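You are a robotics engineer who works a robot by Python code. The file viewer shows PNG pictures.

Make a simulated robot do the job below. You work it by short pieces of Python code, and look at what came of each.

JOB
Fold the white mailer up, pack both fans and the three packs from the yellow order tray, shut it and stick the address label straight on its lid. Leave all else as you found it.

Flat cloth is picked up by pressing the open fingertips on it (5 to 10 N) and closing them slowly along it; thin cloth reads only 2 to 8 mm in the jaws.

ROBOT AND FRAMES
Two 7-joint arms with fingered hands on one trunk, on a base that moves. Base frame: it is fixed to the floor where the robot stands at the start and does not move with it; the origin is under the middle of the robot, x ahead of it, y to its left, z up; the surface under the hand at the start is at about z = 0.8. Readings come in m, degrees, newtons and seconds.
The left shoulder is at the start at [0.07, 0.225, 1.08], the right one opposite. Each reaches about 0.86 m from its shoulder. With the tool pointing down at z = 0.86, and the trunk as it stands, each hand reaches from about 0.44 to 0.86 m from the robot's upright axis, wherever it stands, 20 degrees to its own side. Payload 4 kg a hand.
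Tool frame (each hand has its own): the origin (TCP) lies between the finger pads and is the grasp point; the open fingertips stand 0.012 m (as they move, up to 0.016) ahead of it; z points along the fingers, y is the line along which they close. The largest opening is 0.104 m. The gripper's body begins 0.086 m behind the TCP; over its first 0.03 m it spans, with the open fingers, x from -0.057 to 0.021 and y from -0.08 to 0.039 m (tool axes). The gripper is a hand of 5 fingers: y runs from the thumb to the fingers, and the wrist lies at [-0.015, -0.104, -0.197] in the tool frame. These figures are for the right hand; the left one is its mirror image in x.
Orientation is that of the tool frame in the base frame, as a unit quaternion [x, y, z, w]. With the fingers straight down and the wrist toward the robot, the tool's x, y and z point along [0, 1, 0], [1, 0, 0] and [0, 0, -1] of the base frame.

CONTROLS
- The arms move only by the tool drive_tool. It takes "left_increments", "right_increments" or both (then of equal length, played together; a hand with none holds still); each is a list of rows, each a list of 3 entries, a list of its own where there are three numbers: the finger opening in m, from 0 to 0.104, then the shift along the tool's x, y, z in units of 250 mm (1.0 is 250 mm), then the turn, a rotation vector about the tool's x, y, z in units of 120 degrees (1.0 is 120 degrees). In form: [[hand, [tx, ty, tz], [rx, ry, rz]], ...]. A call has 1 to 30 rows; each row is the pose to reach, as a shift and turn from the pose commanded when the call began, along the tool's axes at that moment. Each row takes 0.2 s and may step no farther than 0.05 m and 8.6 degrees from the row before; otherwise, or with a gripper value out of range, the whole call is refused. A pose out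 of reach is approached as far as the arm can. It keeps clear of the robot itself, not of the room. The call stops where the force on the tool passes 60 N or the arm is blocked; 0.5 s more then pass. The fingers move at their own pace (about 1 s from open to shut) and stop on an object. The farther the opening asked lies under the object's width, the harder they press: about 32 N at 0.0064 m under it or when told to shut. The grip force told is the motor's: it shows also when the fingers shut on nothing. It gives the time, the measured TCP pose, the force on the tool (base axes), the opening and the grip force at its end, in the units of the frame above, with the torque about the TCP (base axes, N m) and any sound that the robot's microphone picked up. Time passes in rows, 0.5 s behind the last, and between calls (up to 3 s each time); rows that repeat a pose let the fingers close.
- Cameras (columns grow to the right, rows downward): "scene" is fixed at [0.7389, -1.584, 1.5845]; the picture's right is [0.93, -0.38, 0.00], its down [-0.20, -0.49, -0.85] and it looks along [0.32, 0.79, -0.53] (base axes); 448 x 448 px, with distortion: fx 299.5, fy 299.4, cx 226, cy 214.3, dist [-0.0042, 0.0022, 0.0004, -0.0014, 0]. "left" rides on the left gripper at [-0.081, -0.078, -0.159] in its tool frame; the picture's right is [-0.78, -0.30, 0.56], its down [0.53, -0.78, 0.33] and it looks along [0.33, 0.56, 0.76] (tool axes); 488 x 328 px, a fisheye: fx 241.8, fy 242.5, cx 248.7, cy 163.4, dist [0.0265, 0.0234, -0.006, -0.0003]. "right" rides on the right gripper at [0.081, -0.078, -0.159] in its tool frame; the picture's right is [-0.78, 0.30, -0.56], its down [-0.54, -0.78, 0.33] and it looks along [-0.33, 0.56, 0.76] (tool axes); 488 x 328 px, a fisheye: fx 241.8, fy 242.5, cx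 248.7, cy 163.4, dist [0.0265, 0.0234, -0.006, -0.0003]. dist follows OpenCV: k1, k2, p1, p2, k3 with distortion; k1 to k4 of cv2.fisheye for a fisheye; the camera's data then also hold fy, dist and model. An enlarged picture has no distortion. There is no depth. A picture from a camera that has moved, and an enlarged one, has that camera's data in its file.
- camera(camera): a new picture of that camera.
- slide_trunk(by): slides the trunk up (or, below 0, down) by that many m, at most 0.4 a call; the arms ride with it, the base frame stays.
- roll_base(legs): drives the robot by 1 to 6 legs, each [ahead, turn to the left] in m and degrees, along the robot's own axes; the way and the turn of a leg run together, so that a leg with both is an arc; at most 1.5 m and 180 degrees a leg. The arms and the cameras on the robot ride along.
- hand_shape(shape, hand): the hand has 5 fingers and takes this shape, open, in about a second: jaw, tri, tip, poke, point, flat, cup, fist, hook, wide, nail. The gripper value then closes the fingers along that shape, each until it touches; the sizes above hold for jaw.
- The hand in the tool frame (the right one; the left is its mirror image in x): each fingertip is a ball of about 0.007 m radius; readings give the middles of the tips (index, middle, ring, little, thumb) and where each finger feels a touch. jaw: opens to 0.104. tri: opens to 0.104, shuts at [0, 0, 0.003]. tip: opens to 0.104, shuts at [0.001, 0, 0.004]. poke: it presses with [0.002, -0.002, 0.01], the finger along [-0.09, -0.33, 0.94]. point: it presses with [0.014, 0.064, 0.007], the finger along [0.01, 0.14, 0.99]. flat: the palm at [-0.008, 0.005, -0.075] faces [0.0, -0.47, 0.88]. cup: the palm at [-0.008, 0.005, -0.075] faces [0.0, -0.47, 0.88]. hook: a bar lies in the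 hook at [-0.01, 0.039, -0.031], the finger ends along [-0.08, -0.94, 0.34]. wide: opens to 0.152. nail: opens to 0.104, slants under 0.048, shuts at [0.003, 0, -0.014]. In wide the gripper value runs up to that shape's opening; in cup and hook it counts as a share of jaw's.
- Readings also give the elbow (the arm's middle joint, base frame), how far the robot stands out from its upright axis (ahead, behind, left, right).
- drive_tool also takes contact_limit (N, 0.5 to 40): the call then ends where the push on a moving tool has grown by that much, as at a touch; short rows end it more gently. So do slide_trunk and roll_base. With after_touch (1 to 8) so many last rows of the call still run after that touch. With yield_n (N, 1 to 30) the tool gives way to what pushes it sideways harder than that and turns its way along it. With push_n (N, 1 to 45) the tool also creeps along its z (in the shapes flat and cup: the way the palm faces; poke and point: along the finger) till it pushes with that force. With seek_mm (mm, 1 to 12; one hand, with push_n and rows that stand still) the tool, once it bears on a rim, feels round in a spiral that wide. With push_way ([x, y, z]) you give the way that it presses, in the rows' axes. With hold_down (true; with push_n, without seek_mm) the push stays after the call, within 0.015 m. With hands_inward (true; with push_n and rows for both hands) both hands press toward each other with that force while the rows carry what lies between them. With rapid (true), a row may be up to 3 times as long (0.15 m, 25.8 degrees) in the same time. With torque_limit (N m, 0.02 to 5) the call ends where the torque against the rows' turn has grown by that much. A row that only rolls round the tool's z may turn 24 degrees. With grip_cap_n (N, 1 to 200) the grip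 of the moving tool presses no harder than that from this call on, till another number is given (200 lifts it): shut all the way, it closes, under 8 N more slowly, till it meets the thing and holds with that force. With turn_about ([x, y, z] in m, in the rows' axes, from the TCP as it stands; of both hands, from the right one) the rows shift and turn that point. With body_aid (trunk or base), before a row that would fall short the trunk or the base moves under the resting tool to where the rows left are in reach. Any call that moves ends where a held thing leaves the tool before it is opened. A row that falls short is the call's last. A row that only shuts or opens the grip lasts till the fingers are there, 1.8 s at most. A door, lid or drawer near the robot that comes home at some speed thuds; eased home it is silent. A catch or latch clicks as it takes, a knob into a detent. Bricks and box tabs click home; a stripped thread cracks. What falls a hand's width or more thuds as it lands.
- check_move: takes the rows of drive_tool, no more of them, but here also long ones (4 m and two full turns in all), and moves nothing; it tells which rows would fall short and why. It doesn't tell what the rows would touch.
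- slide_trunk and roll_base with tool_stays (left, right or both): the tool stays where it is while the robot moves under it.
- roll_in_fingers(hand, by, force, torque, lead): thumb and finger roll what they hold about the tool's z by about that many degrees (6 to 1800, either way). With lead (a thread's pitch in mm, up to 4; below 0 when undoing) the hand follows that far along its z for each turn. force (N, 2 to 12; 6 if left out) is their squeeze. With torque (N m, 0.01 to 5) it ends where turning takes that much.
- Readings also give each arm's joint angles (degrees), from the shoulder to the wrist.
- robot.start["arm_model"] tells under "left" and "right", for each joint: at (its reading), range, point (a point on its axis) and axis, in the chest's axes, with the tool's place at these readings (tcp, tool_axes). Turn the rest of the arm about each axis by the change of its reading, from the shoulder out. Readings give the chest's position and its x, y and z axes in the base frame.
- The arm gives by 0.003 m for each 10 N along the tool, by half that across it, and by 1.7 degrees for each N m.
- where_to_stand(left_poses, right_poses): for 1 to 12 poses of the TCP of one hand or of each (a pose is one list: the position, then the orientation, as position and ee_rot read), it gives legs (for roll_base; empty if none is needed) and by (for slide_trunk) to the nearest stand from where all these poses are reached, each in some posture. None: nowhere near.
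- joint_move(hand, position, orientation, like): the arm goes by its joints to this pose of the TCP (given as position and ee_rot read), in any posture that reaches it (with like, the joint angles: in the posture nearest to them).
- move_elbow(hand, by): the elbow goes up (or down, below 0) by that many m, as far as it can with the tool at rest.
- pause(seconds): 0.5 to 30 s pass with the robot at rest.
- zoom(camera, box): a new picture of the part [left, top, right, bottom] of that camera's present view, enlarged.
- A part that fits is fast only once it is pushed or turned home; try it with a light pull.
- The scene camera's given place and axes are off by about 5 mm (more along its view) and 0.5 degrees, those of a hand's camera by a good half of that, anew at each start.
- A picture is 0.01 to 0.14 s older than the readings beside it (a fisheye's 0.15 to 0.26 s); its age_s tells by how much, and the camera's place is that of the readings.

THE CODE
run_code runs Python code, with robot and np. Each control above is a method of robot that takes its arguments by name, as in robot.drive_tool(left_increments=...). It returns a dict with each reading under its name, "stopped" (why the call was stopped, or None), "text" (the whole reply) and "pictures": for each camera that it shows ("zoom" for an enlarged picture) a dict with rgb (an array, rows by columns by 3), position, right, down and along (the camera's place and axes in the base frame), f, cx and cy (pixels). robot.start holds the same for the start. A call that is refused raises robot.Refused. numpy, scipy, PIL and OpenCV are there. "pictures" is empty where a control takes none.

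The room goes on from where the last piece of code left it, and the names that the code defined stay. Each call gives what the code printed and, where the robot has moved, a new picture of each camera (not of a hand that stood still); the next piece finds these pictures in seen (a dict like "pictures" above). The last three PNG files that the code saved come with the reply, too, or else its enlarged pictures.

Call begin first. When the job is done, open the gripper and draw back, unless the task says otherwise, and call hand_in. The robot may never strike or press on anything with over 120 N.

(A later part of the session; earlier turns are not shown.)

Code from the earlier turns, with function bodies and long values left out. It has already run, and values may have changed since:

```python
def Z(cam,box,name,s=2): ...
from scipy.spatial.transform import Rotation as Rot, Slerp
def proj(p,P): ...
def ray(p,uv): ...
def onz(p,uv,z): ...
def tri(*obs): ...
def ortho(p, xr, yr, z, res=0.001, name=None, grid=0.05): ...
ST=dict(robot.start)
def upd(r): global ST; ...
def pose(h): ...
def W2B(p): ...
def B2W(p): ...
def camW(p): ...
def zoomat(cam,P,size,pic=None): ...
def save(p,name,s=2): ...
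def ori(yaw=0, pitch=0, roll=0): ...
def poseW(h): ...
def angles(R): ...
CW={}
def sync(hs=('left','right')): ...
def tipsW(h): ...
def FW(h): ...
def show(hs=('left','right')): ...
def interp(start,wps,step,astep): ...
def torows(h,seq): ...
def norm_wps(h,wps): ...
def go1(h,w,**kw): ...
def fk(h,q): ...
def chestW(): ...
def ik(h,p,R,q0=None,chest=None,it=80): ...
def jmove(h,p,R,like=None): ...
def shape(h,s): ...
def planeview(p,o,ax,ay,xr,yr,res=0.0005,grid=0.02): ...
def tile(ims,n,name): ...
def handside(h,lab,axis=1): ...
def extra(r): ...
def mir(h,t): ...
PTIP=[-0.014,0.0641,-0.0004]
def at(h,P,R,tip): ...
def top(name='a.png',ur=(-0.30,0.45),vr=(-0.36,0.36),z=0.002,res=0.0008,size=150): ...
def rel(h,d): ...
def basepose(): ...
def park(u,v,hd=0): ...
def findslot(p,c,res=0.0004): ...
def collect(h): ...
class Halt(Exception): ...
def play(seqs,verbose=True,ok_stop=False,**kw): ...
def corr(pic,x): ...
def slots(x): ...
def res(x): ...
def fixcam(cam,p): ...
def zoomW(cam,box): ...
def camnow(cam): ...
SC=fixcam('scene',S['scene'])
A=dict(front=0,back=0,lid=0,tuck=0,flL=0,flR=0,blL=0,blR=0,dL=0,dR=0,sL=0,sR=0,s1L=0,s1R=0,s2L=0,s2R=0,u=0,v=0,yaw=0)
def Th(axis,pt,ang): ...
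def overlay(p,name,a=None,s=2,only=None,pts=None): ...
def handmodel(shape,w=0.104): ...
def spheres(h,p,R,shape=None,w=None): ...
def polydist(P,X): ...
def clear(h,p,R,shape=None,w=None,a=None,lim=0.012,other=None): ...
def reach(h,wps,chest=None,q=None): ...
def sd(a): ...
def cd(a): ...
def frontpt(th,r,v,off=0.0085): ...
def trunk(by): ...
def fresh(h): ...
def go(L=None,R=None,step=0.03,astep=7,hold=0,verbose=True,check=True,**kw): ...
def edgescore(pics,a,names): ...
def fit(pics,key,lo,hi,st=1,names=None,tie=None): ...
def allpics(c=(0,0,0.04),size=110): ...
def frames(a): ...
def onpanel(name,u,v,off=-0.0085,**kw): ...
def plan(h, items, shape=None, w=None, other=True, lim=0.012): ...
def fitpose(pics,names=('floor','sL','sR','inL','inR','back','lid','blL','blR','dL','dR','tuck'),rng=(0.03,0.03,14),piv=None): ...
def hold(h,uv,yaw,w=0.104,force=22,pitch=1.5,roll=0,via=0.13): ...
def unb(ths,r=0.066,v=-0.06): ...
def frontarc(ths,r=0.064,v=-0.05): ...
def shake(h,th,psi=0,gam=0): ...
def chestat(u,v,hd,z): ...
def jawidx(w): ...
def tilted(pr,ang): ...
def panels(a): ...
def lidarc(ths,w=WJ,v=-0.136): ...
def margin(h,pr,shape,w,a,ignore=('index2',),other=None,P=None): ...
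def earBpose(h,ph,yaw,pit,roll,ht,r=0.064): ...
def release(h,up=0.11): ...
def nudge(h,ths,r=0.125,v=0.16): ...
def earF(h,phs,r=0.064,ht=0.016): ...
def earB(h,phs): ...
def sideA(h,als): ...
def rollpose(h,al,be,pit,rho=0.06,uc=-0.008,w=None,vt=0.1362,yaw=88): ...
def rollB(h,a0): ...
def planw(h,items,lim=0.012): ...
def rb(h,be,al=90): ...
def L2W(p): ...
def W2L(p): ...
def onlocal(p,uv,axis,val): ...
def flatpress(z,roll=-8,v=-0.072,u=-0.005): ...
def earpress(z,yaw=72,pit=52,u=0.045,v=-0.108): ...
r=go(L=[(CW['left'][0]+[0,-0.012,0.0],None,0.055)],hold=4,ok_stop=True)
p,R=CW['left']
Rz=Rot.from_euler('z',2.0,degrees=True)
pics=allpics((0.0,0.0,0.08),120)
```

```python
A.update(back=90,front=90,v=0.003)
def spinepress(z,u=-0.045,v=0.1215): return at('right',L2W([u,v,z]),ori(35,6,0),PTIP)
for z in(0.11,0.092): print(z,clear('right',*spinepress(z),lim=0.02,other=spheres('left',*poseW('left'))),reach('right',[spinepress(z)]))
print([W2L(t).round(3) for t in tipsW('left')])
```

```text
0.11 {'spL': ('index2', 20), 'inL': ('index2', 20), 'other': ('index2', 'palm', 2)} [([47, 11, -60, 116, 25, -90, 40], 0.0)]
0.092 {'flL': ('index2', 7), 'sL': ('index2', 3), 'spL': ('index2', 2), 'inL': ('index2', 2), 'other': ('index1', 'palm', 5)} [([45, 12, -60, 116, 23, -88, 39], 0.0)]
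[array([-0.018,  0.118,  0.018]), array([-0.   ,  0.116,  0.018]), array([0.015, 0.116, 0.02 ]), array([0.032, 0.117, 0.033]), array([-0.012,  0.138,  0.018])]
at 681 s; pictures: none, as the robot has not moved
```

```python
def spinepress(z,u=-0.058,v=0.1225): return at('right',L2W([u,v,z]),ori(30,6,0),PTIP)
go(R=[spinepress(0.14,u=-0.075,v=0.05),spinepress(0.115,u=-0.062)],step=0.02,hold=2); sync('right')
go(R=[spinepress(0.100)],step=0.005,hold=2); sync('right'); print(W2L(tipsW('right')[0]).round(4))
r=go(R=[spinepress(0.080)],step=0.0015,contact_limit=9,ok_stop=True); print(W2L(tipsW('right')[0]).round(4)); show('left')
pics=allpics((0.0,0.0,0.08),120)
save(zoomat('right',L2W([-0.06,0.119,0.07]),80,pics[2]),'a.png'); save(zoomat('left',L2W([-0.07,0.119,0.07]),100,pics[1]),'b.png')
```

```text
R p [-0.1135  0.081   0.1094] ypr [30.1  5.8  0.3] F [ 0.1  0.3 -0.3] w 0.0959 gf 0.1 point q [48, 9, -63, 119, 22, -96, 48] err [0.2 0.  1.5]
R p [-0.1083  0.0806  0.0929] ypr [30.2  5.8 -0.2] F [ 0.8 -0.3  0.7] w 0.0959 gf 0.0 point q [47, 10, -64, 118, 20, -93, 47] err [ 1.3 -0.4 -0. ]
[-0.0579  0.1212  0.0994]
  >> stopped in row 12 (right hand): the force on the tool changed by as much as was asked; the commanded pose now lies on the row's line, as far along as the tool got
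  touch right [[0.0152, 0.0633, 0.0049], None, None, None, None]
R p [-0.1079  0.0826  0.0836] ypr [30.2  7.4  0.2] F [-0.1 -1.3  3.2] w 0.0959 gf 0.0 point q [46, 11, -65, 118, 18, -91, 48] err [0. 0. 0.]
[-0.0585  0.123   0.0917]
L p [-0.0153  0.1315  0.0208] ypr [-88.6   0.2  -0.1] F [0.7 0.5 0. ] w 0.0088 gf 9.6 jaw q [69, 42, -82, 86, 106, -59, -56] err [ 1.4  1.2 -1. ]
at 688 s; pictures: scene, right, a.png, b.png
```

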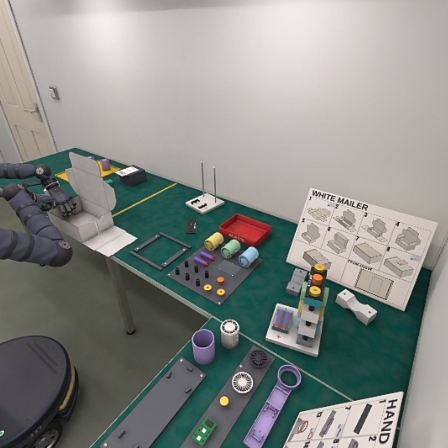

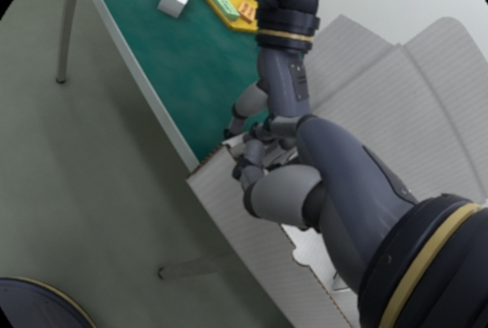

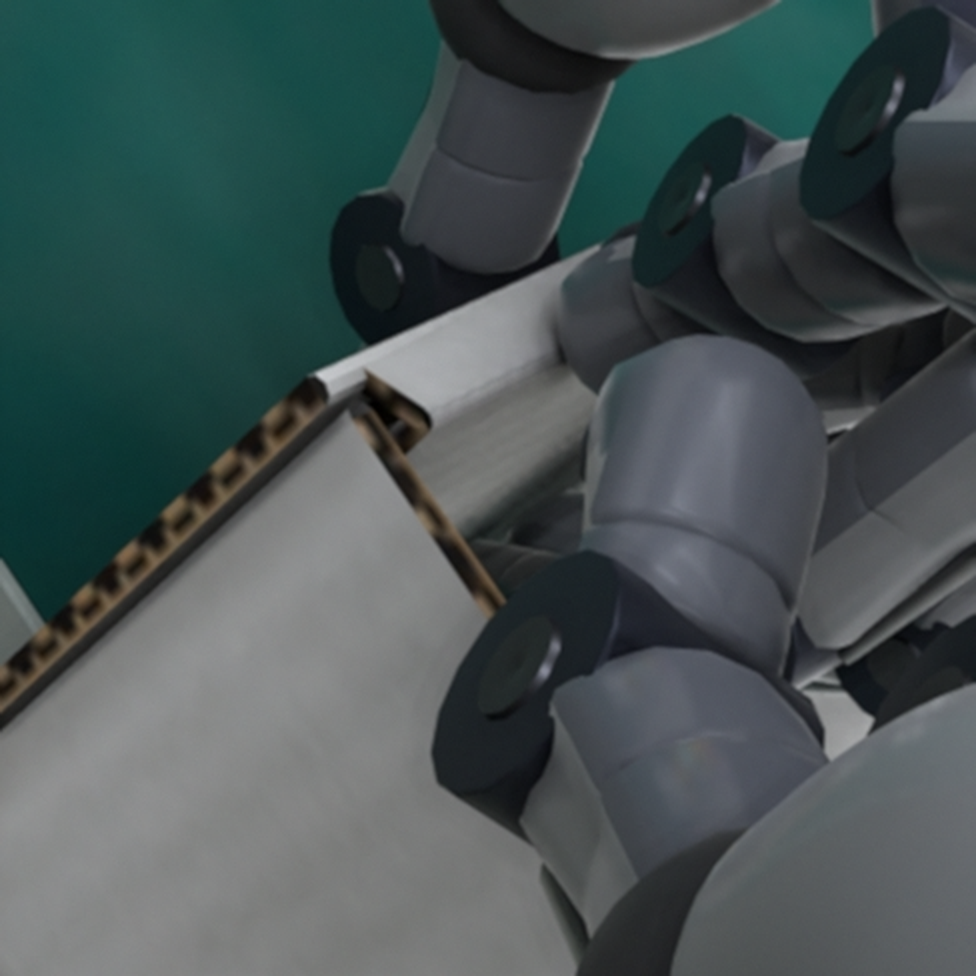

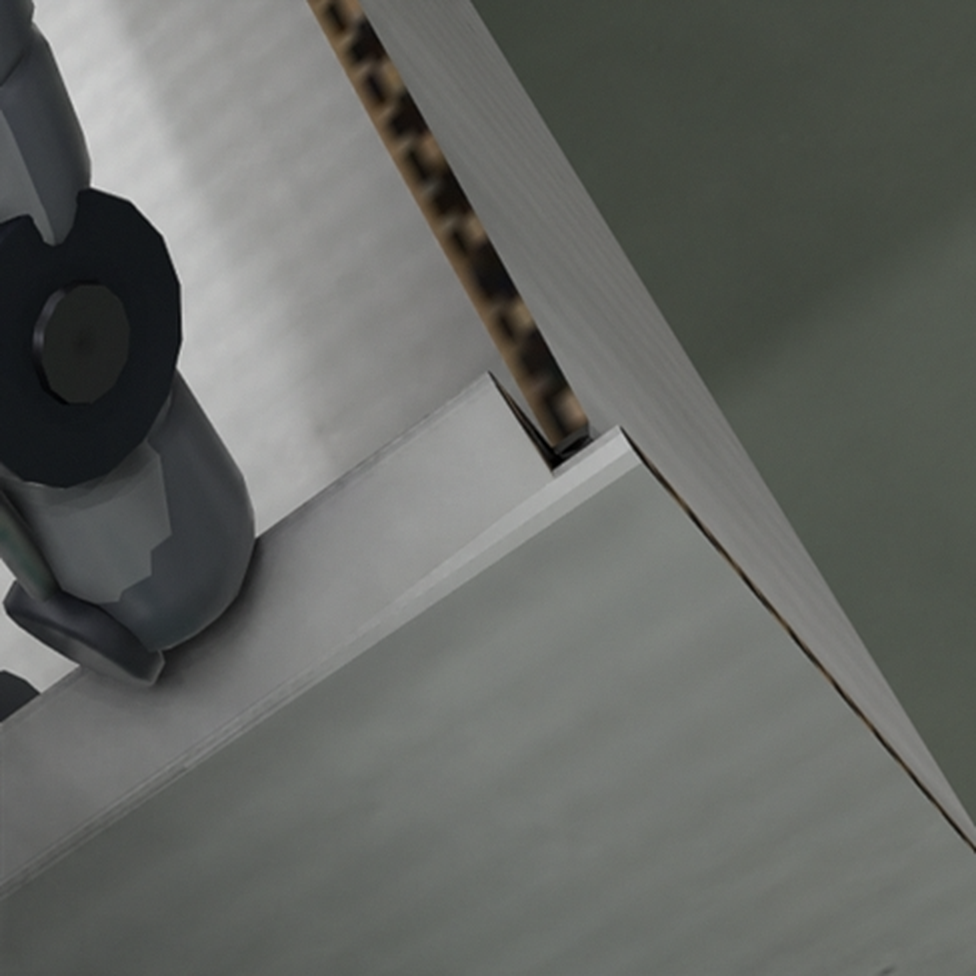

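```python
zr=zoomat('right',L2W([-0.06,0.119,0.07]),80,pics[2]); print(W2L(zr['position']))
for n,uv,u in[('spine top outer',(368,372),-0.0785),('spine top inner',(430,415),-0.0785),('inner face',(405,452),-0.0785),('outer wall top outer',(308,378),-0.0835),('outer wall top inner',(328,398),-0.0835),('outer wall low outer',(0,668),-0.0835),('outer wall low inner',(0,705),-0.0835),('front top end',(352,415),-0.0832),('front top',(485,605),-0.0832),('front end low',(0,730),-0.0832)]:
    print(n,onlocal(zr,np.array(uv)/2,0,u))
I=planeview(zr,L2W([-0.0785,0.12,0.08]),L2W([0,-1,0])-L2W([0,0,0]),np.array([0,0,-1.]),(-0.02,0.02),(-0.015,0.025),res=0.00005,grid=0.005); I.save('a.png')
```

```text
[-0.22868391  0.09794775  0.23510007]
spine top outer [-0.0785  0.1296  0.0846]
spine top inner [-0.0785  0.1241  0.0874]
inner face [-0.0785  0.1233  0.0831]
outer wall top outer [-0.0835  0.1312  0.0842]
outer wall top inner [-0.0835  0.1291  0.0847]
outer wall low outer [-0.0835  0.1313  0.0329]
outer wall low inner [-0.0835  0.129   0.0299]
front top end [-0.0832  0.1271  0.0855]
front top [-0.0832  0.1102  0.0857]
front end low [-0.0832  0.1274  0.0274]
at 688 s; pictures: a.png
```

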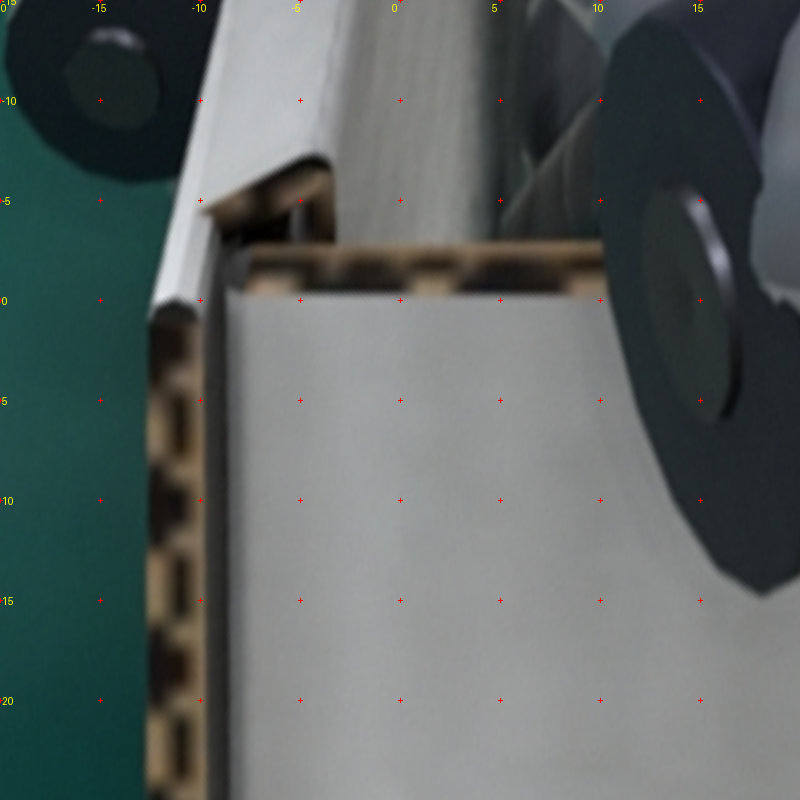

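```python
go(R=[spinepress(0.115,u=-0.062),at('right',L2W([-0.095,0.075,0.115]),ori(22,12,0),PTIP)],step=0.01,hold=1); sync('right')
def profile(cam,name,s=1,uu=-0.0785):
    pic=camnow(cam); z=zoomat(cam,L2W([uu,s*0.122,0.078]),60,pic)
    I=planeview(z,L2W([uu,s*0.122,0.08]),L2W([0,-1,0])-L2W([0,0,0]),np.array([0,0,-1.]),(-0.02,0.02),(-0.015,0.015),res=0.00008,grid=0.005)
    if name: I.save(name)
    return I
ims=[profile('right',None)]
go(L=[(None,None,0.0125)],hold=3,ok_stop=True,grip_cap_n=4); go(L=[(None,None,0.008)],hold=4,ok_stop=True); sync('left')
ims.append(profile('right',None))
p,R=CW['left']; R2=Rot.from_rotvec(R.apply([0,1,0])*np.radians(-8))*R; print((R2.apply([0.05,0,0])).round(3))
go(L=[(p+[0,0,0.002],R2)],step=0.002,astep=3,hold=2,ok_stop=True); print([W2L(t).round(3) for t in tipsW('left')])
ims.append(profile('right',None)); tile(ims,2,'a.png')
```

```text
R p [-0.1517  0.0398  0.1012] ypr [22.  10.8 -0.1] F [ 0.3  0.1 -0.6] w 0.0003 gf 0.0 point q [42, 14, -67, 132, 8, -103, 56] err [-0.8 -0.9 -0.1]
  touch left [[-0.0063, 0.0062, 0.0044], None, [0.0269, 0.0074, 0.0004], None, [0.0002, -0.0039, 0.0019]]
L p [-0.0151  0.1311  0.0208] ypr [-88.4   0.3   0. ] F [ 0.3 -1.   0.1] w 0.0125 gf 0.1 jaw q [69, 42, -82, 86, 106, -59, -56] err [ 1.6  0.8 -1. ]
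  touch left [[-0.0065, 0.0059, 0.0031], [0.0111, 0.0057, 0.0023], None, [0.0426, 0.0062, -0.0126], [0.0004, -0.0027, 0.0021]]
L p [-0.0151  0.1316  0.0205] ypr [-88.4   0.3   0. ] F [-0.5  0.4 -0.7] w 0.0105 gf 4.1 jaw q [69, 42, -82, 86, 106, -59, -56] err [ 1.6  1.3 -1.3]
[ 0.05   0.001 -0.007]
  touch left [[-0.0064, 0.0065, 0.0043], [0.0111, 0.0058, 0.004], None, [0.0441, 0.0063, -0.012], [-0.0007, -0.0027, 0.0011]]
L p [-0.0165  0.1312  0.023 ] ypr [-88.7   0.5  -8. ] F [-1.2  0.2 -0.4] w 0.0095 gf 3.5 jaw q [70, 38, -81, 78, 111, -67, -57] err [-1.4 -0.4  0.5]
[array([-0.019,  0.116,  0.02 ]), array([-0.003,  0.116,  0.018]), array([0.015, 0.116, 0.019]), array([0.032, 0.119, 0.029]), array([-0.014,  0.139,  0.022])]
at 695 s; pictures: scene, right, left, a.png
```

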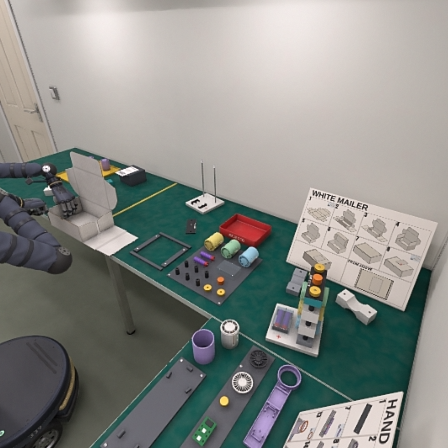

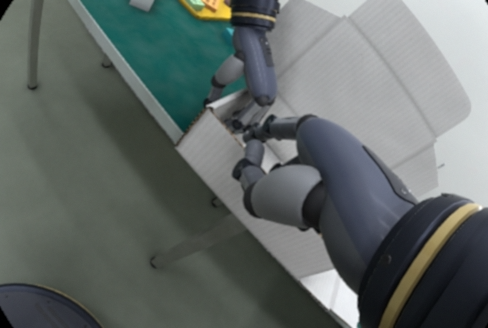

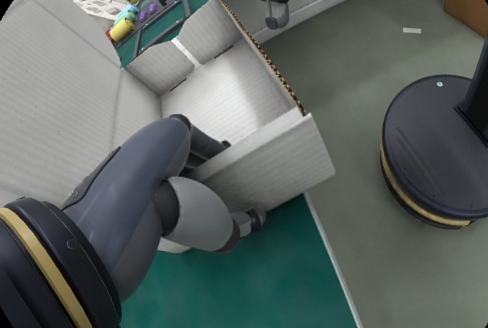

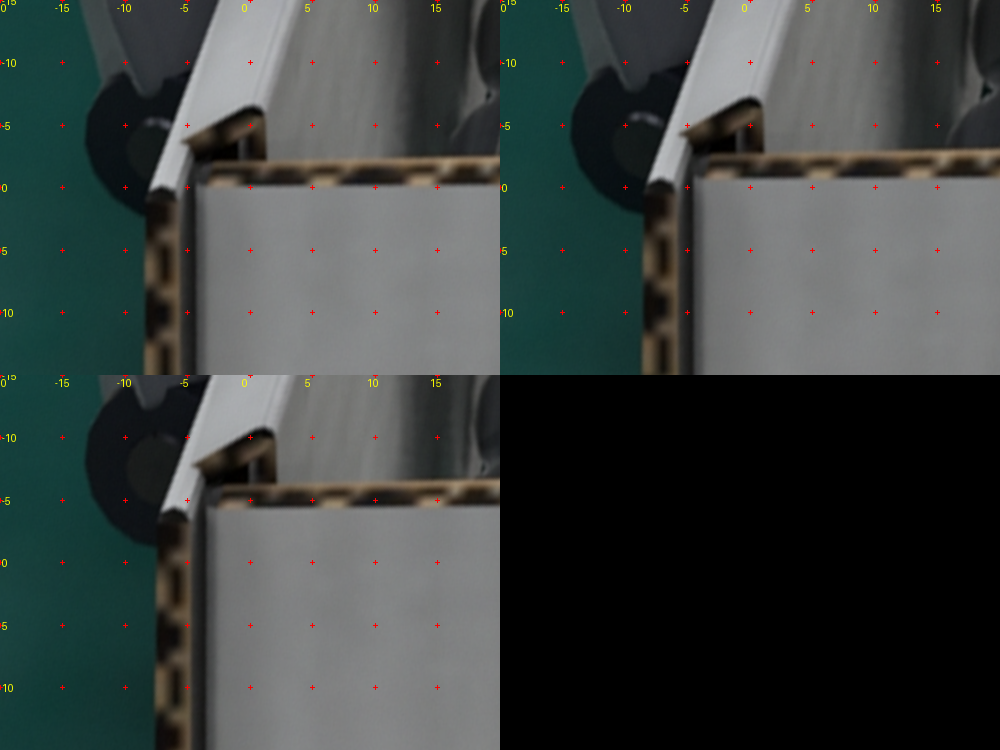

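```python
p,R=CW['left']
r=go(L=[(p+[0,0,-0.014],)],step=0.0012,contact_limit=12,ok_stop=True); print([W2L(t).round(3) for t in tipsW('left')],ST['left_moment'])
ims=[profile('right',None)]; tile(ims,1,'a.png')
save(zoomat('right',L2W([0,0.12,0.085]),110,camnow('right')),'b.png')
```

```text
touch left [[-0.0058, 0.0049, 0.0023], [0.0152, 0.0078, 0.0086], None, [0.0434, 0.0048, -0.0119], [0.0004, -0.0042, 0.0019]]
L p [-0.0145  0.1307  0.0148] ypr [-88.7   0.6  -7.5] F [-1.2  0.7  9.5] w 0.0108 gf 3.5 jaw q [69, 38, -81, 77, 111, -66, -58] err [ 0.6 -1.   6.3]
[array([-0.016,  0.117,  0.012]), array([-0.   ,  0.117,  0.01 ]), array([0.017, 0.116, 0.011]), array([0.034, 0.118, 0.021]), array([-0.011,  0.138,  0.014])] [0.03, -0.1, -0.05]
at 697 s; pictures: scene, left, a.png, b.png
```

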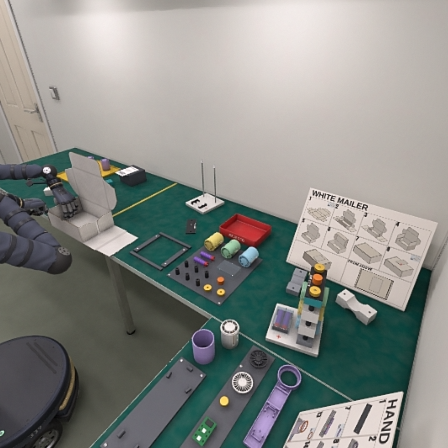

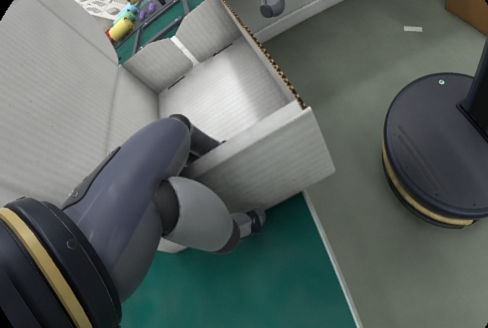

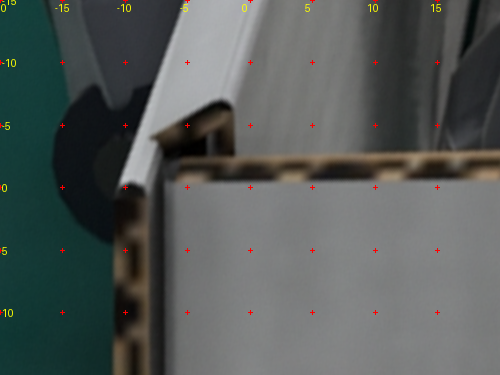

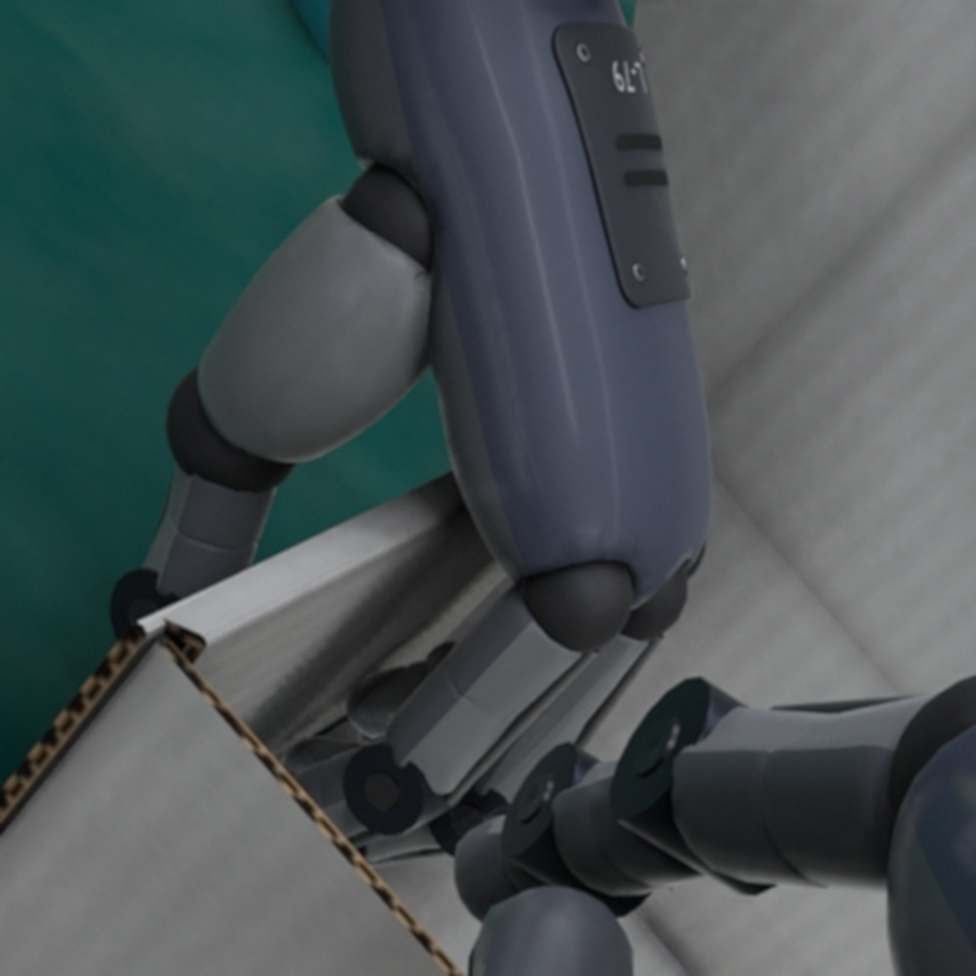

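```python
oth=spheres('left',*poseW('left'))
POKE=[-0.001,0.007,0.005]
for shp,tip,pit in(('point',PTIP,-21),('poke',POKE,15)):
  for yaw in(0,20,40,60):
    pr=at('right',L2W([-0.056,0.1215,0.094]),ori(yaw,pit,0),tip)
    print(shp,yaw,clear('right',*pr,shp,0.1,lim=0.012,other=oth),reach('right',[pr]),reach('right',[pr],chestat(-0.552,0,0.3,1.25)))
```

```text
point 0 {'flL': ('index2', 8), 'sL': ('index2', 5), 'spL': ('index2', 4), 'inL': ('index2', 5), 'other': ('index1', 'palm', 22)} [([63, -4, -65, 94, 45, -114, 78], 0.0)] [([42, -7, -58, 91, 20, -110, 64], 0.0)]
point 20 {'flL': ('index2', 8), 'sL': ('index2', 5), 'spL': ('index2', 4), 'inL': ('index2', 5), 'other': ('index1', 'palm', 22)} [([56, -4, -55, 96, 38, -115, 50], 0.0)] [([46, 0, -61, 93, 30, -103, 48], 0.0)]
point 40 {'flL': ('index2', 8), 'sL': ('index2', 5), 'spL': ('index2', 4), 'inL': ('index2', 5), 'other': ('index1', 'palm', 23)} [([59, 0, -56, 95, 46, -108, 31], 0.0)] [([51, 4, -64, 92, 41, -95, 30], 0.0)]
point 60 {'flL': ('index2', 9), 'sL': ('index2', 6), 'spL': ('index2', 4), 'inL': ('index2', 5), 'other': ('index1', 'palm', 23)} [([63, 4, -59, 90, 57, -100, 11], 0.0)] [([57, 7, -67, 87, 52, -88, 9], 0.0)]
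poke 0 {'flL': ('index2', 8), 'sL': ('index2', 5), 'spL': ('index2', 4), 'inL': ('index2', 5), 'other': ('curl1_0', 'palm', 22)} [([47, -6, -69, 102, -7, -106, 68], 0.0)] [([38, -2, -74, 95, -14, -93, 73], 0.0)]
poke 20 {'flL': ('index2', 8), 'sL': ('index2', 5), 'spL': ('index2', 4), 'inL': ('index2', 5), 'other': ('curl1_0', 'palm', 18)} [([48, 3, -68, 109, 5, -91, 56], 0.0)] [([40, 7, -74, 102, -4, -77, 60], 0.0)]
poke 40 {'flL': ('index2', 8), 'sL': ('index2', 5), 'spL': ('index2', 4), 'inL': ('index2', 5), 'other': ('curl1_0', 'palm', 16)} [([50, 11, -65, 110, 21, -74, 40], 0.0)] [([43, 14, -73, 103, 13, -60, 43], 0.0)]
poke 60 {'flL': ('index2', 8), 'sL': ('index2', 5), 'spL': ('index2', 4), 'inL': ('index2', 5), 'other': ('curl2_0', 'palm', 12)} [([54, 17, -65, 106, 44, -59, 18], 0.0)] [([50, 19, -76, 98, 39, -44, 18], 0.0)]
at 697 s; pictures: none, as the robot has not moved
```

```python
go(R=[rel('right',[-0.005,-0.01,0.03])],verbose=False); shape('right','poke')
r=upd(robot.slide_trunk(by=0.06,tool_stays='both')); extra(r); sync('right'); show()
Rp=ori(10,11,0); print(ST['right_fingertips'][0])
def pk(z,u=-0.054,v=0.1235): return at('right',L2W([u,v,z]),Rp,POKE)
go(R=[pk(0.135,u=-0.07,v=0.09),pk(0.112,u=-0.056)],step=0.015,hold=2); sync('right')
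go(R=[pk(0.102)],step=0.004,hold=2); sync('right'); print(W2L(tipsW('right')[0]).round(4))
I=profile('right',None); pl=camnow('left'); save(zoomat('left',L2W([-0.06,0.122,0.088]),110,pl),'b.png'); I.save('a.png')
```

```text
>> left_touch: [[-0.0066, 0.005, 0.0032], [0.0146, 0.0082, 0.0095], -, [0.0432, 0.0054, -0.0116], [0.0, -0.0034, 0.0018]]
  >> left_touch: [[-0.0053, 0.0054, 0.0038], [0.0137, 0.0074, 0.0088], -, [0.0447, 0.005, -0.0119], [-0.0002, -0.0054, 0.002]]
L p [-0.0142  0.1304  0.0151] ypr [-88.6   0.7  -7.5] F [-1.1  0.6 11.5] w 0.0098 gf 3.8 jaw q [64, 35, -82, 71, 111, -62, -64] err [ 0.9 -1.3  6.6]
R p [-0.1574  0.0286  0.1302] ypr [21.9 10.8 -0.2] F [ 0.  -0.5  0.5] w 0.0003 gf 0.0 poke q [39, 19, -70, 132, 6, -98, 57] err [0. 0. 0.]
[0.0012, -0.0002, 0.0026]
R p [-0.0632  0.1231  0.1163] ypr [ 9.9 11.1 -0.3] F [ 0.1 -0.3 -0.4] w 0.0003 gf 0.0 poke q [45, -1, -69, 101, 0, -95, 62] err [ 3.8 -0.5  0.7]
R p [-0.0679  0.125   0.1063] ypr [ 9.9 10.8  0.3] F [0.1 0.3 0. ] w 0.0003 gf 0.1 poke q [44, -1, -70, 101, -1, -94, 63] err [-2.9  1.4  0.7]
[-0.0643  0.1238  0.1037]
at 706 s; pictures: scene, right, b.png, a.png
```

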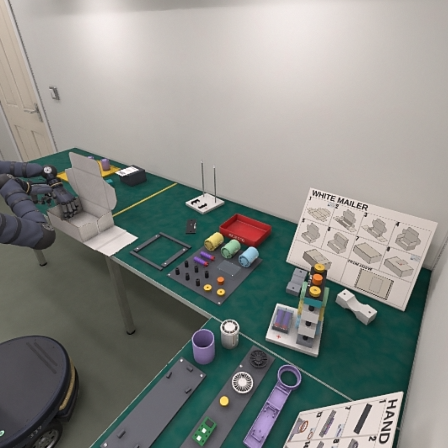

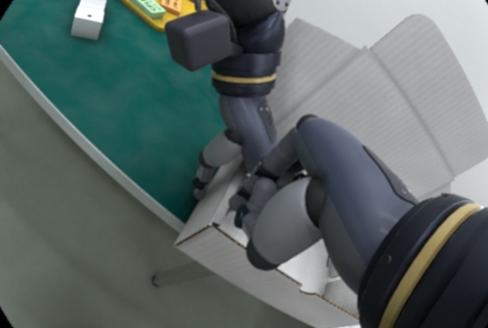

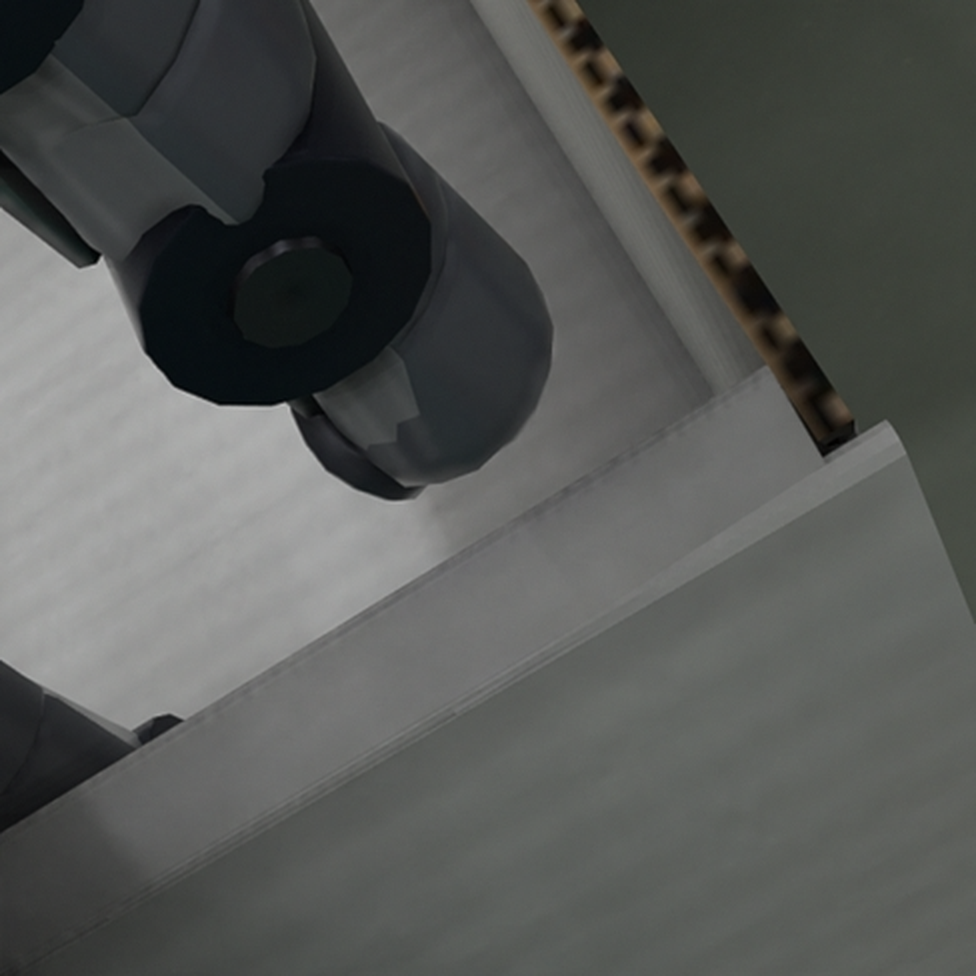

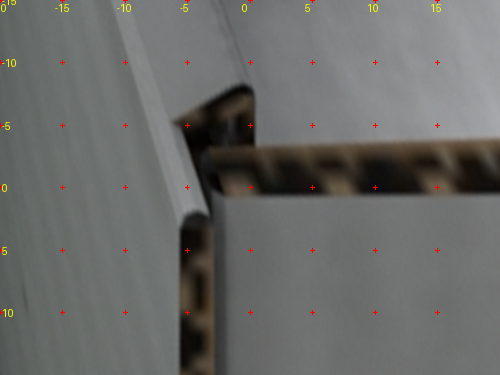

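```python
POKE=[-0.0012,-0.0002,0.0026]; Rp=ori(10,17,0)
go(R=[pk(0.101,u=-0.057,v=0.1228)],step=0.003,astep=3,hold=2); sync('right'); print(W2L(tipsW('right')[0]).round(4))
p,R=CW['right']; d=L2W([-0.057,0.1228,0])-tipsW('right')[0]; d[2]=0
go(R=[(p+d+[0,0,-0.0075],)],step=0.0015,hold=2,ok_stop=True); print(W2L(tipsW('right')[0]).round(4))
go(R=[rel('right',[0,0,-0.005])],step=0.001,hold=3,ok_stop=True); print(W2L(tipsW('right')[0]).round(4)); show('left')
I=profile('right',None); pl=camnow('left'); save(zoomat('left',L2W([-0.06,0.122,0.088]),110,pl),'b.png'); I.save('a.png')
```

```text
R p [-0.0612  0.1237  0.1041] ypr [10.  17.2  0.1] F [ 0.6  0.2 -0.3] w 0.0003 gf 0.0 poke q [44, 1, -73, 102, -7, -90, 66] err [-0.4 -0.3  0.6]
[-0.0574  0.1225  0.1016]
  touch right [[0.0021, 0.0018, 0.0098], None, None, None, None]
R p [-0.0605  0.1241  0.0969] ypr [10.1 16.9  0.2] F [0.9 0.1 1.7] w 0.0003 gf 0.1 poke q [43, 1, -74, 101, -8, -89, 67] err [0.4 0.1 0.3]
[-0.0566  0.1229  0.0944]
  touch right [[0.0024, 0.0032, 0.0101], None, None, None, None]
R p [-0.0602  0.124   0.0964] ypr [10.  17.4  0.3] F [ 0.9 -1.3 10.4] w 0.0003 gf 0.1 poke q [43, 2, -74, 101, -8, -89, 67] err [ 0.6 -0.   4.8]
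[-0.0564  0.1228  0.0939]
L p [-0.0143  0.1304  0.0151] ypr [-88.6   0.7  -7.4] F [-0.1  0.9  8.9] w 0.0104 gf 3.6 jaw q [64, 35, -82, 70, 111, -62, -65] err [ 0.8 -1.2  6.6]
at 710 s; pictures: scene, right, b.png, a.png
```

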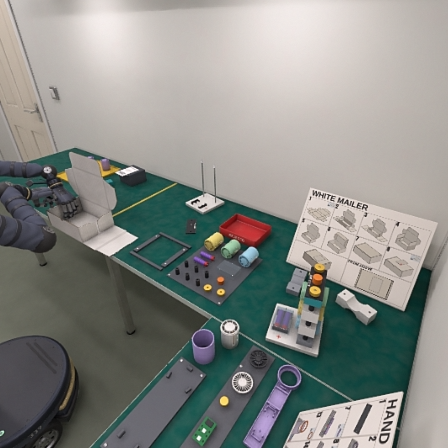

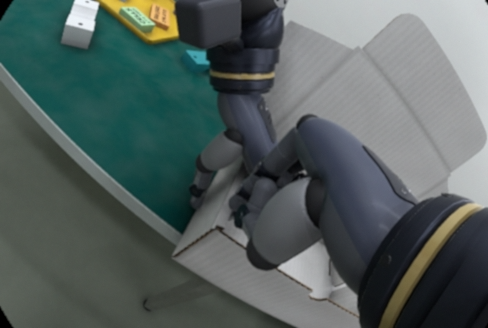

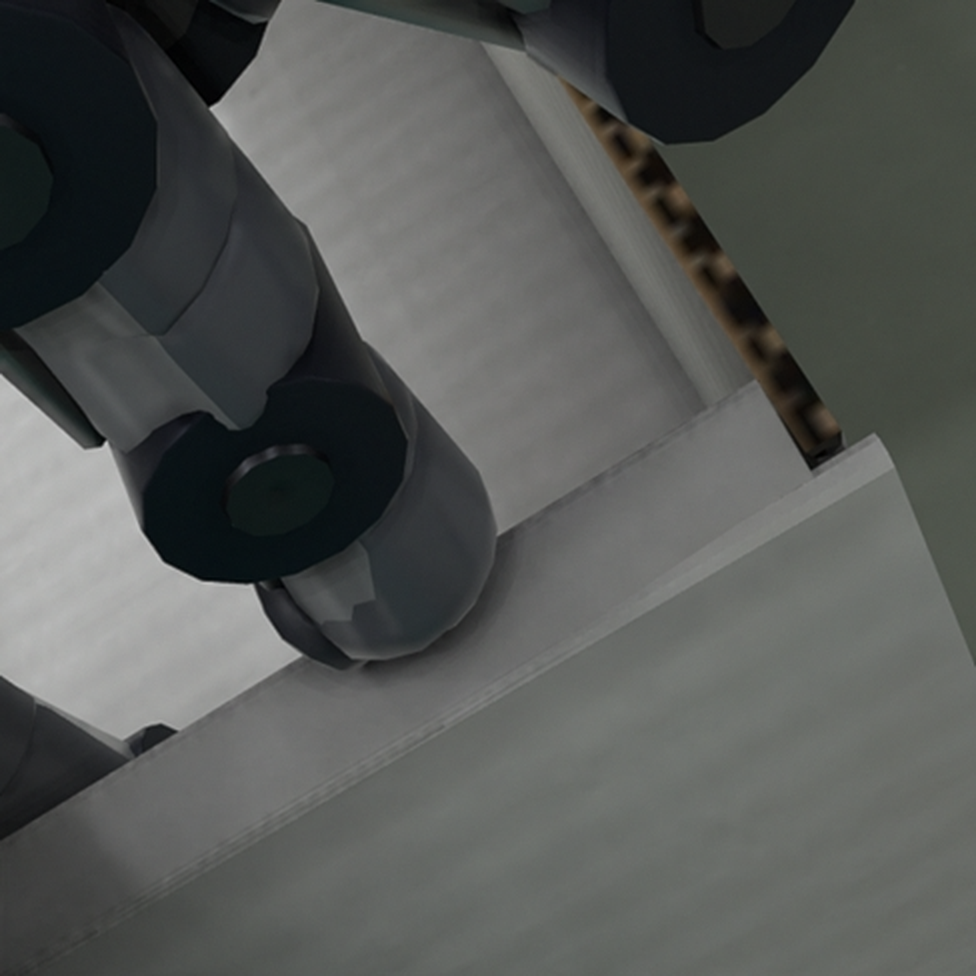

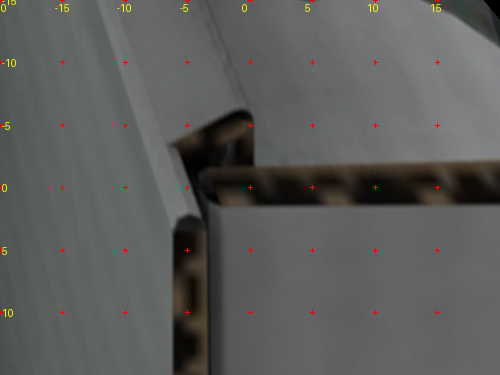

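```python
ims=[]
for k in range(2):
    r=go(R=[rel('right',[0,0,-0.004])],step=0.001,hold=6,ok_stop=True); print(W2L(tipsW('right')[0]).round(4)); ims.append(profile('right',None))
    if 'click' in r['text']: break
show('left'); tile(ims,2,'a.png')
```

```text
>> heard: click, click
  touch right [[0.0005, -0.0017, 0.0088], None, None, None, None]
R p [-0.0599  0.1256  0.0947] ypr [ 9.9 17.7  0.5] F [ 4.6  0.8 12.9] w 0.0003 gf 0.1 poke q [42, 2, -74, 101, -8, -88, 67] err [0.9 1.6 7.1]
[-0.0601  0.1256  0.0926]
L p [-0.0145  0.1304  0.0151] ypr [-88.6   0.7  -7.4] F [-0.5 -0.5  8.5] w 0.0104 gf 4.6 jaw q [64, 35, -82, 71, 111, -62, -65] err [ 0.6 -1.2  6.6]
at 713 s; pictures: scene, a.png
```

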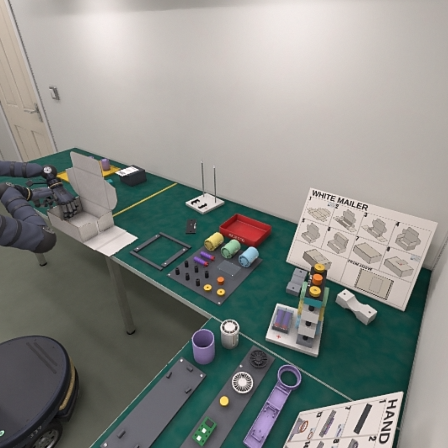

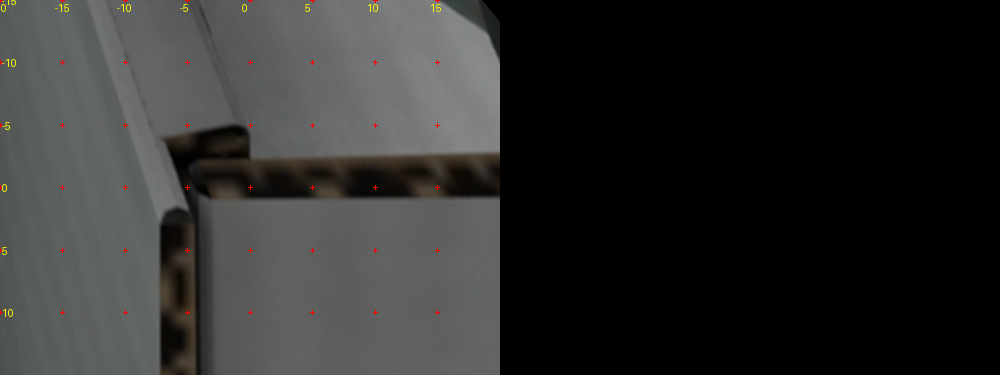

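```python
go(R=[rel('right',[0,0,0.025])],step=0.005,hold=1,ok_stop=True); sync('right')
go(R=[rel('right',[-0.02,-0.1,0.04]),([-0.10,-0.22,0.16],ori(30,0))],hold=1,verbose=False)
go(L=[(CW['left'][0]+[0,0,0.010],None,0.05)],step=0.004,hold=4,ok_stop=True,grip_cap_n=200); sync('left')
p,R=CW['left']
go(L=[(p+[0,0,0.10],ori(-85,0)),([-0.04,0.17,0.14],ori(-60,0))],step=0.02,hold=2); sync()
A.update(sL=90,s1L=85,s2L=95,flL=90,blL=90)
pics=allpics((0.0,0.0,0.08),120); fitpose(pics,names=('floor','sR','inR','front','back','flR','lid','sL'),rng=(0.004,0.004,2)); fit(pics,'back',70,100,1,names=['back','lid','dR']); fit(pics,'front',75,100,names=['front','flR']); fit(pics,'flR',75,110); fit(pics,'blR',75,110)
overlay(pics[0],'a.png'); overlay(pics[1],'b.png'); save(zoomat('right',L2W([0,0.06,0.03]),200,pics[2]),'c.png')
```

```text
R p [-0.0603  0.123   0.1137] ypr [10.1 16.9  0.2] F [ 0.1 -0.1  0. ] w 0.0003 gf 0.1 poke q [44, 1, -72, 102, -7, -91, 65] err [ 0.6 -1.1  1.1]
L p [-0.0162  0.1315  0.0191] ypr [-88.7   0.5  -8. ] F [ 0.4 -0.5 -0.2] w 0.049 gf 0.1 jaw q [64, 36, -82, 71, 110, -63, -64] err [-1.  -0.2  0.6]
L p [-0.0402  0.1696  0.1405] ypr [-59.7  -0.2   0.1] F [ 1.2 -0.  -1. ] w 0.0491 gf 0.1 jaw q [74, 57, -82, 107, 88, -51, -13] err [-0.2 -0.4  0.5]
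[(-7272, array([-1.0000e-04,  8.6000e-03,  1.4627e+00])), (-7271, array([-1.0000e-04,  8.6000e-03,  1.4481e+00])), (-7267, array([-1.0000e-04,  8.5000e-03,  1.4627e+00]))]
back [(89.0, 2219), (87.0, 1948), (75.0, 1078)] med 1166
front [(90.0, 2092), (78.0, 1585)] med 1363
flR [(91.0, 639), (78.0, 382), (102.0, 382)] med 382
blR [(89.0, 668), (103.0, 376)] med 398
at 721 s; pictures: scene, right, left, a.png, b.png, c.png
```

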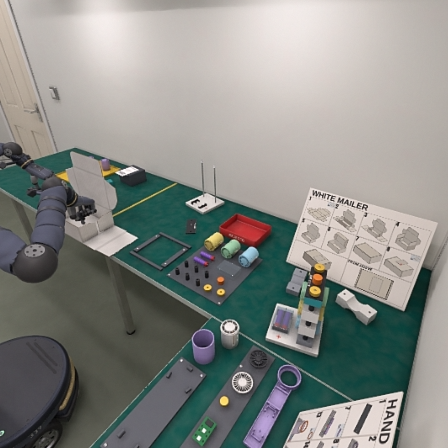

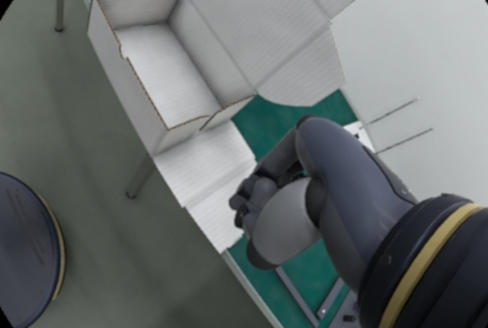

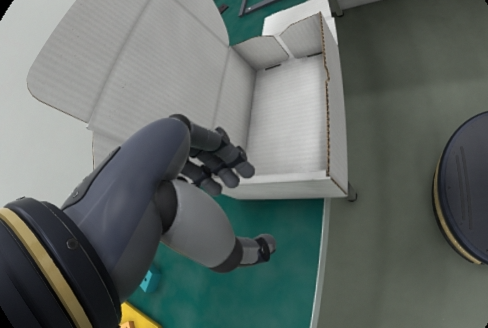

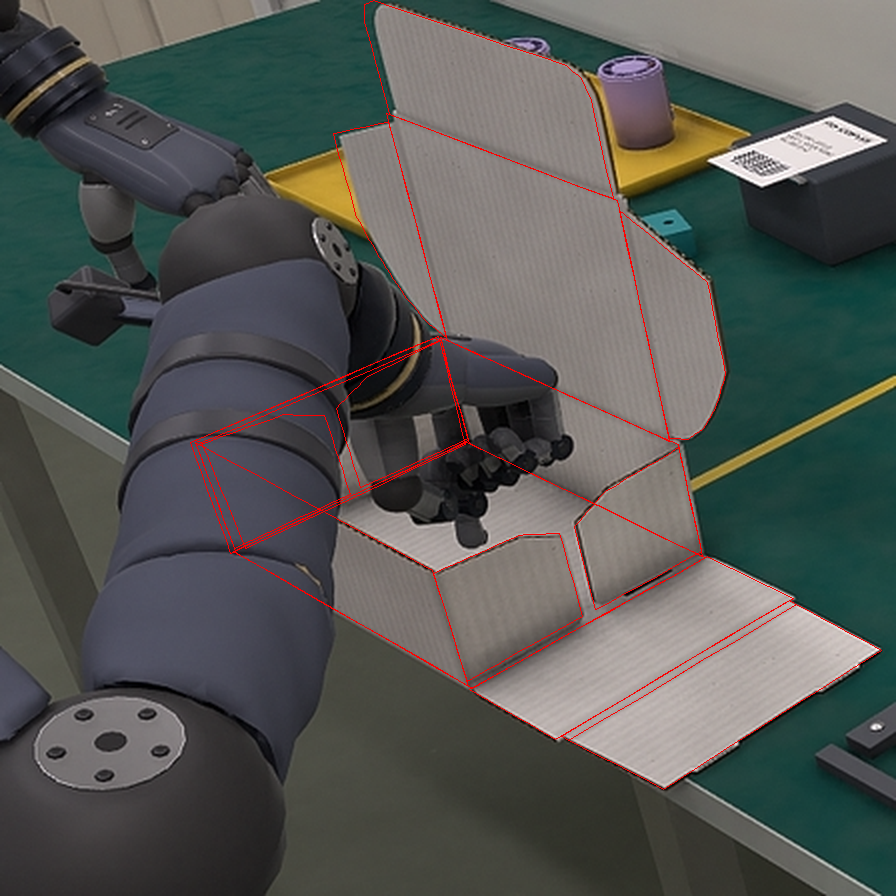

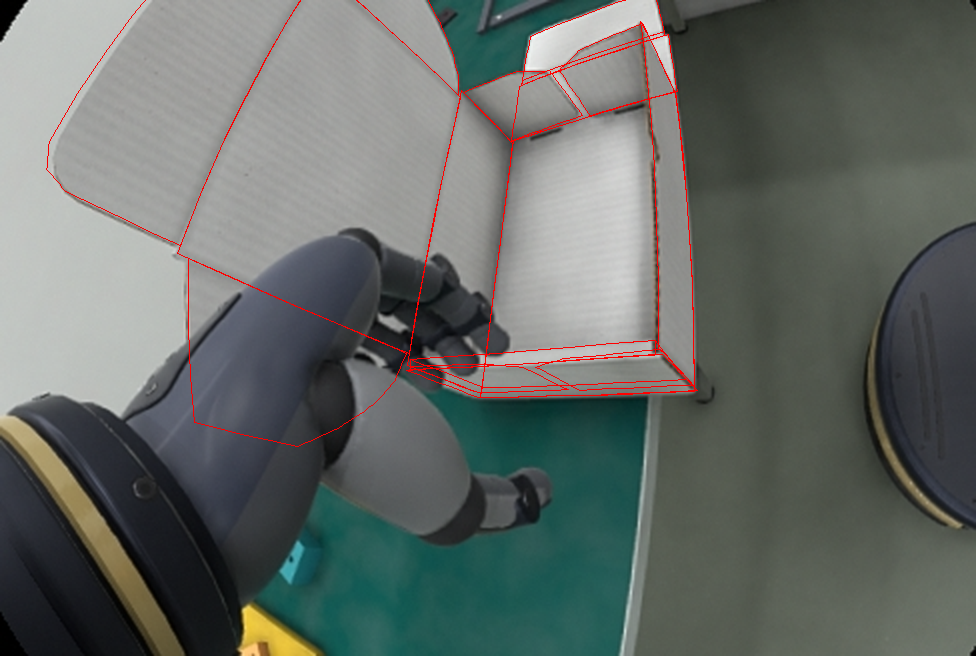

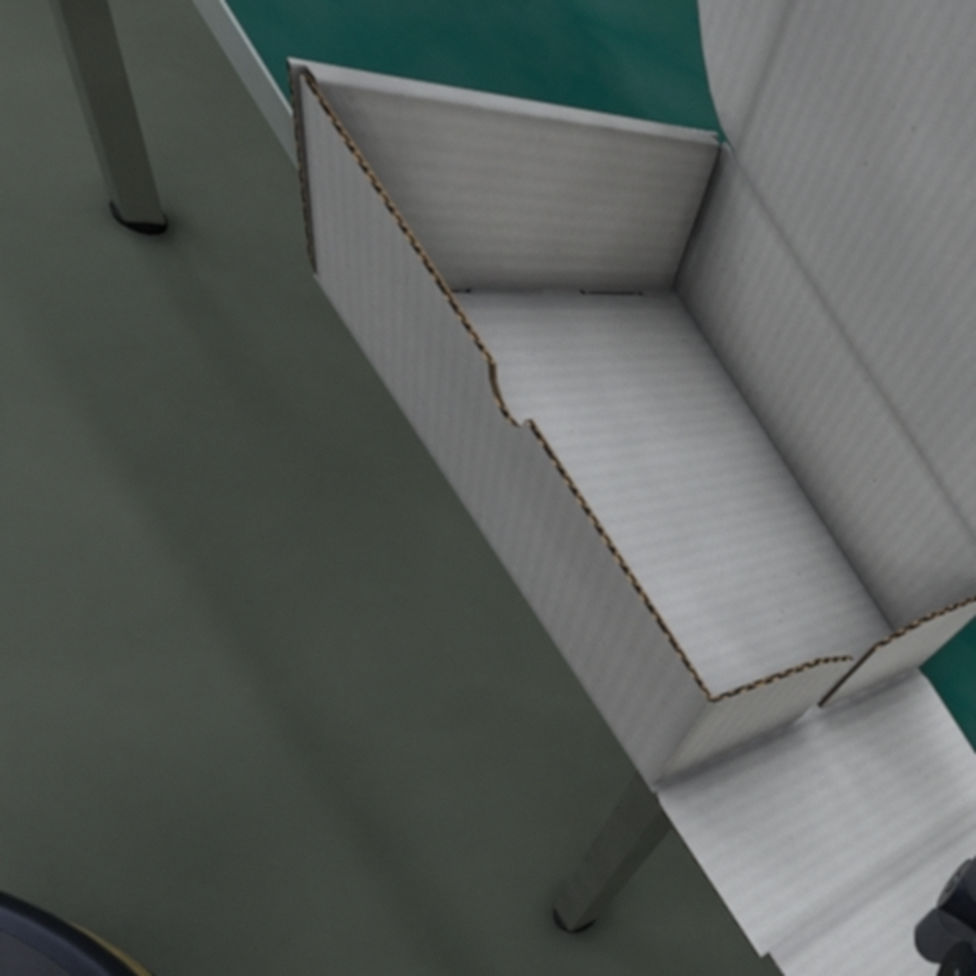

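```python
pics=allpics((0,0,0.06),130)
ims=[overlay(p,None,s=(1.5 if i else 1.2)) for i,p in enumerate(pics)]
print([i.size for i in ims])
tile(ims,2,'a.png')
top('b.png',ur=(-0.2,0.3),vr=(-0.48,0.3))
show(['left','right'])
```

```text
[(537, 537), (732, 492), (732, 492)]
L p [-0.0402  0.1696  0.1405] ypr [-59.7  -0.2   0.1] F [ 1.2 -0.  -1. ] w 0.0491 gf 0.1 jaw q [74, 57, -82, 107, 88, -51, -13] err [0. 0. 0.]
R p [-0.0988 -0.2217  0.159 ] ypr [29.8  0.1 -0.3] F [ 0.1 -0.8  0.3] w 0.0003 gf 0.0 poke q [38, 66, -43, 130, 58, -67, 27] err [0. 0. 0.]
at 721 s; pictures: a.png, b.png
```

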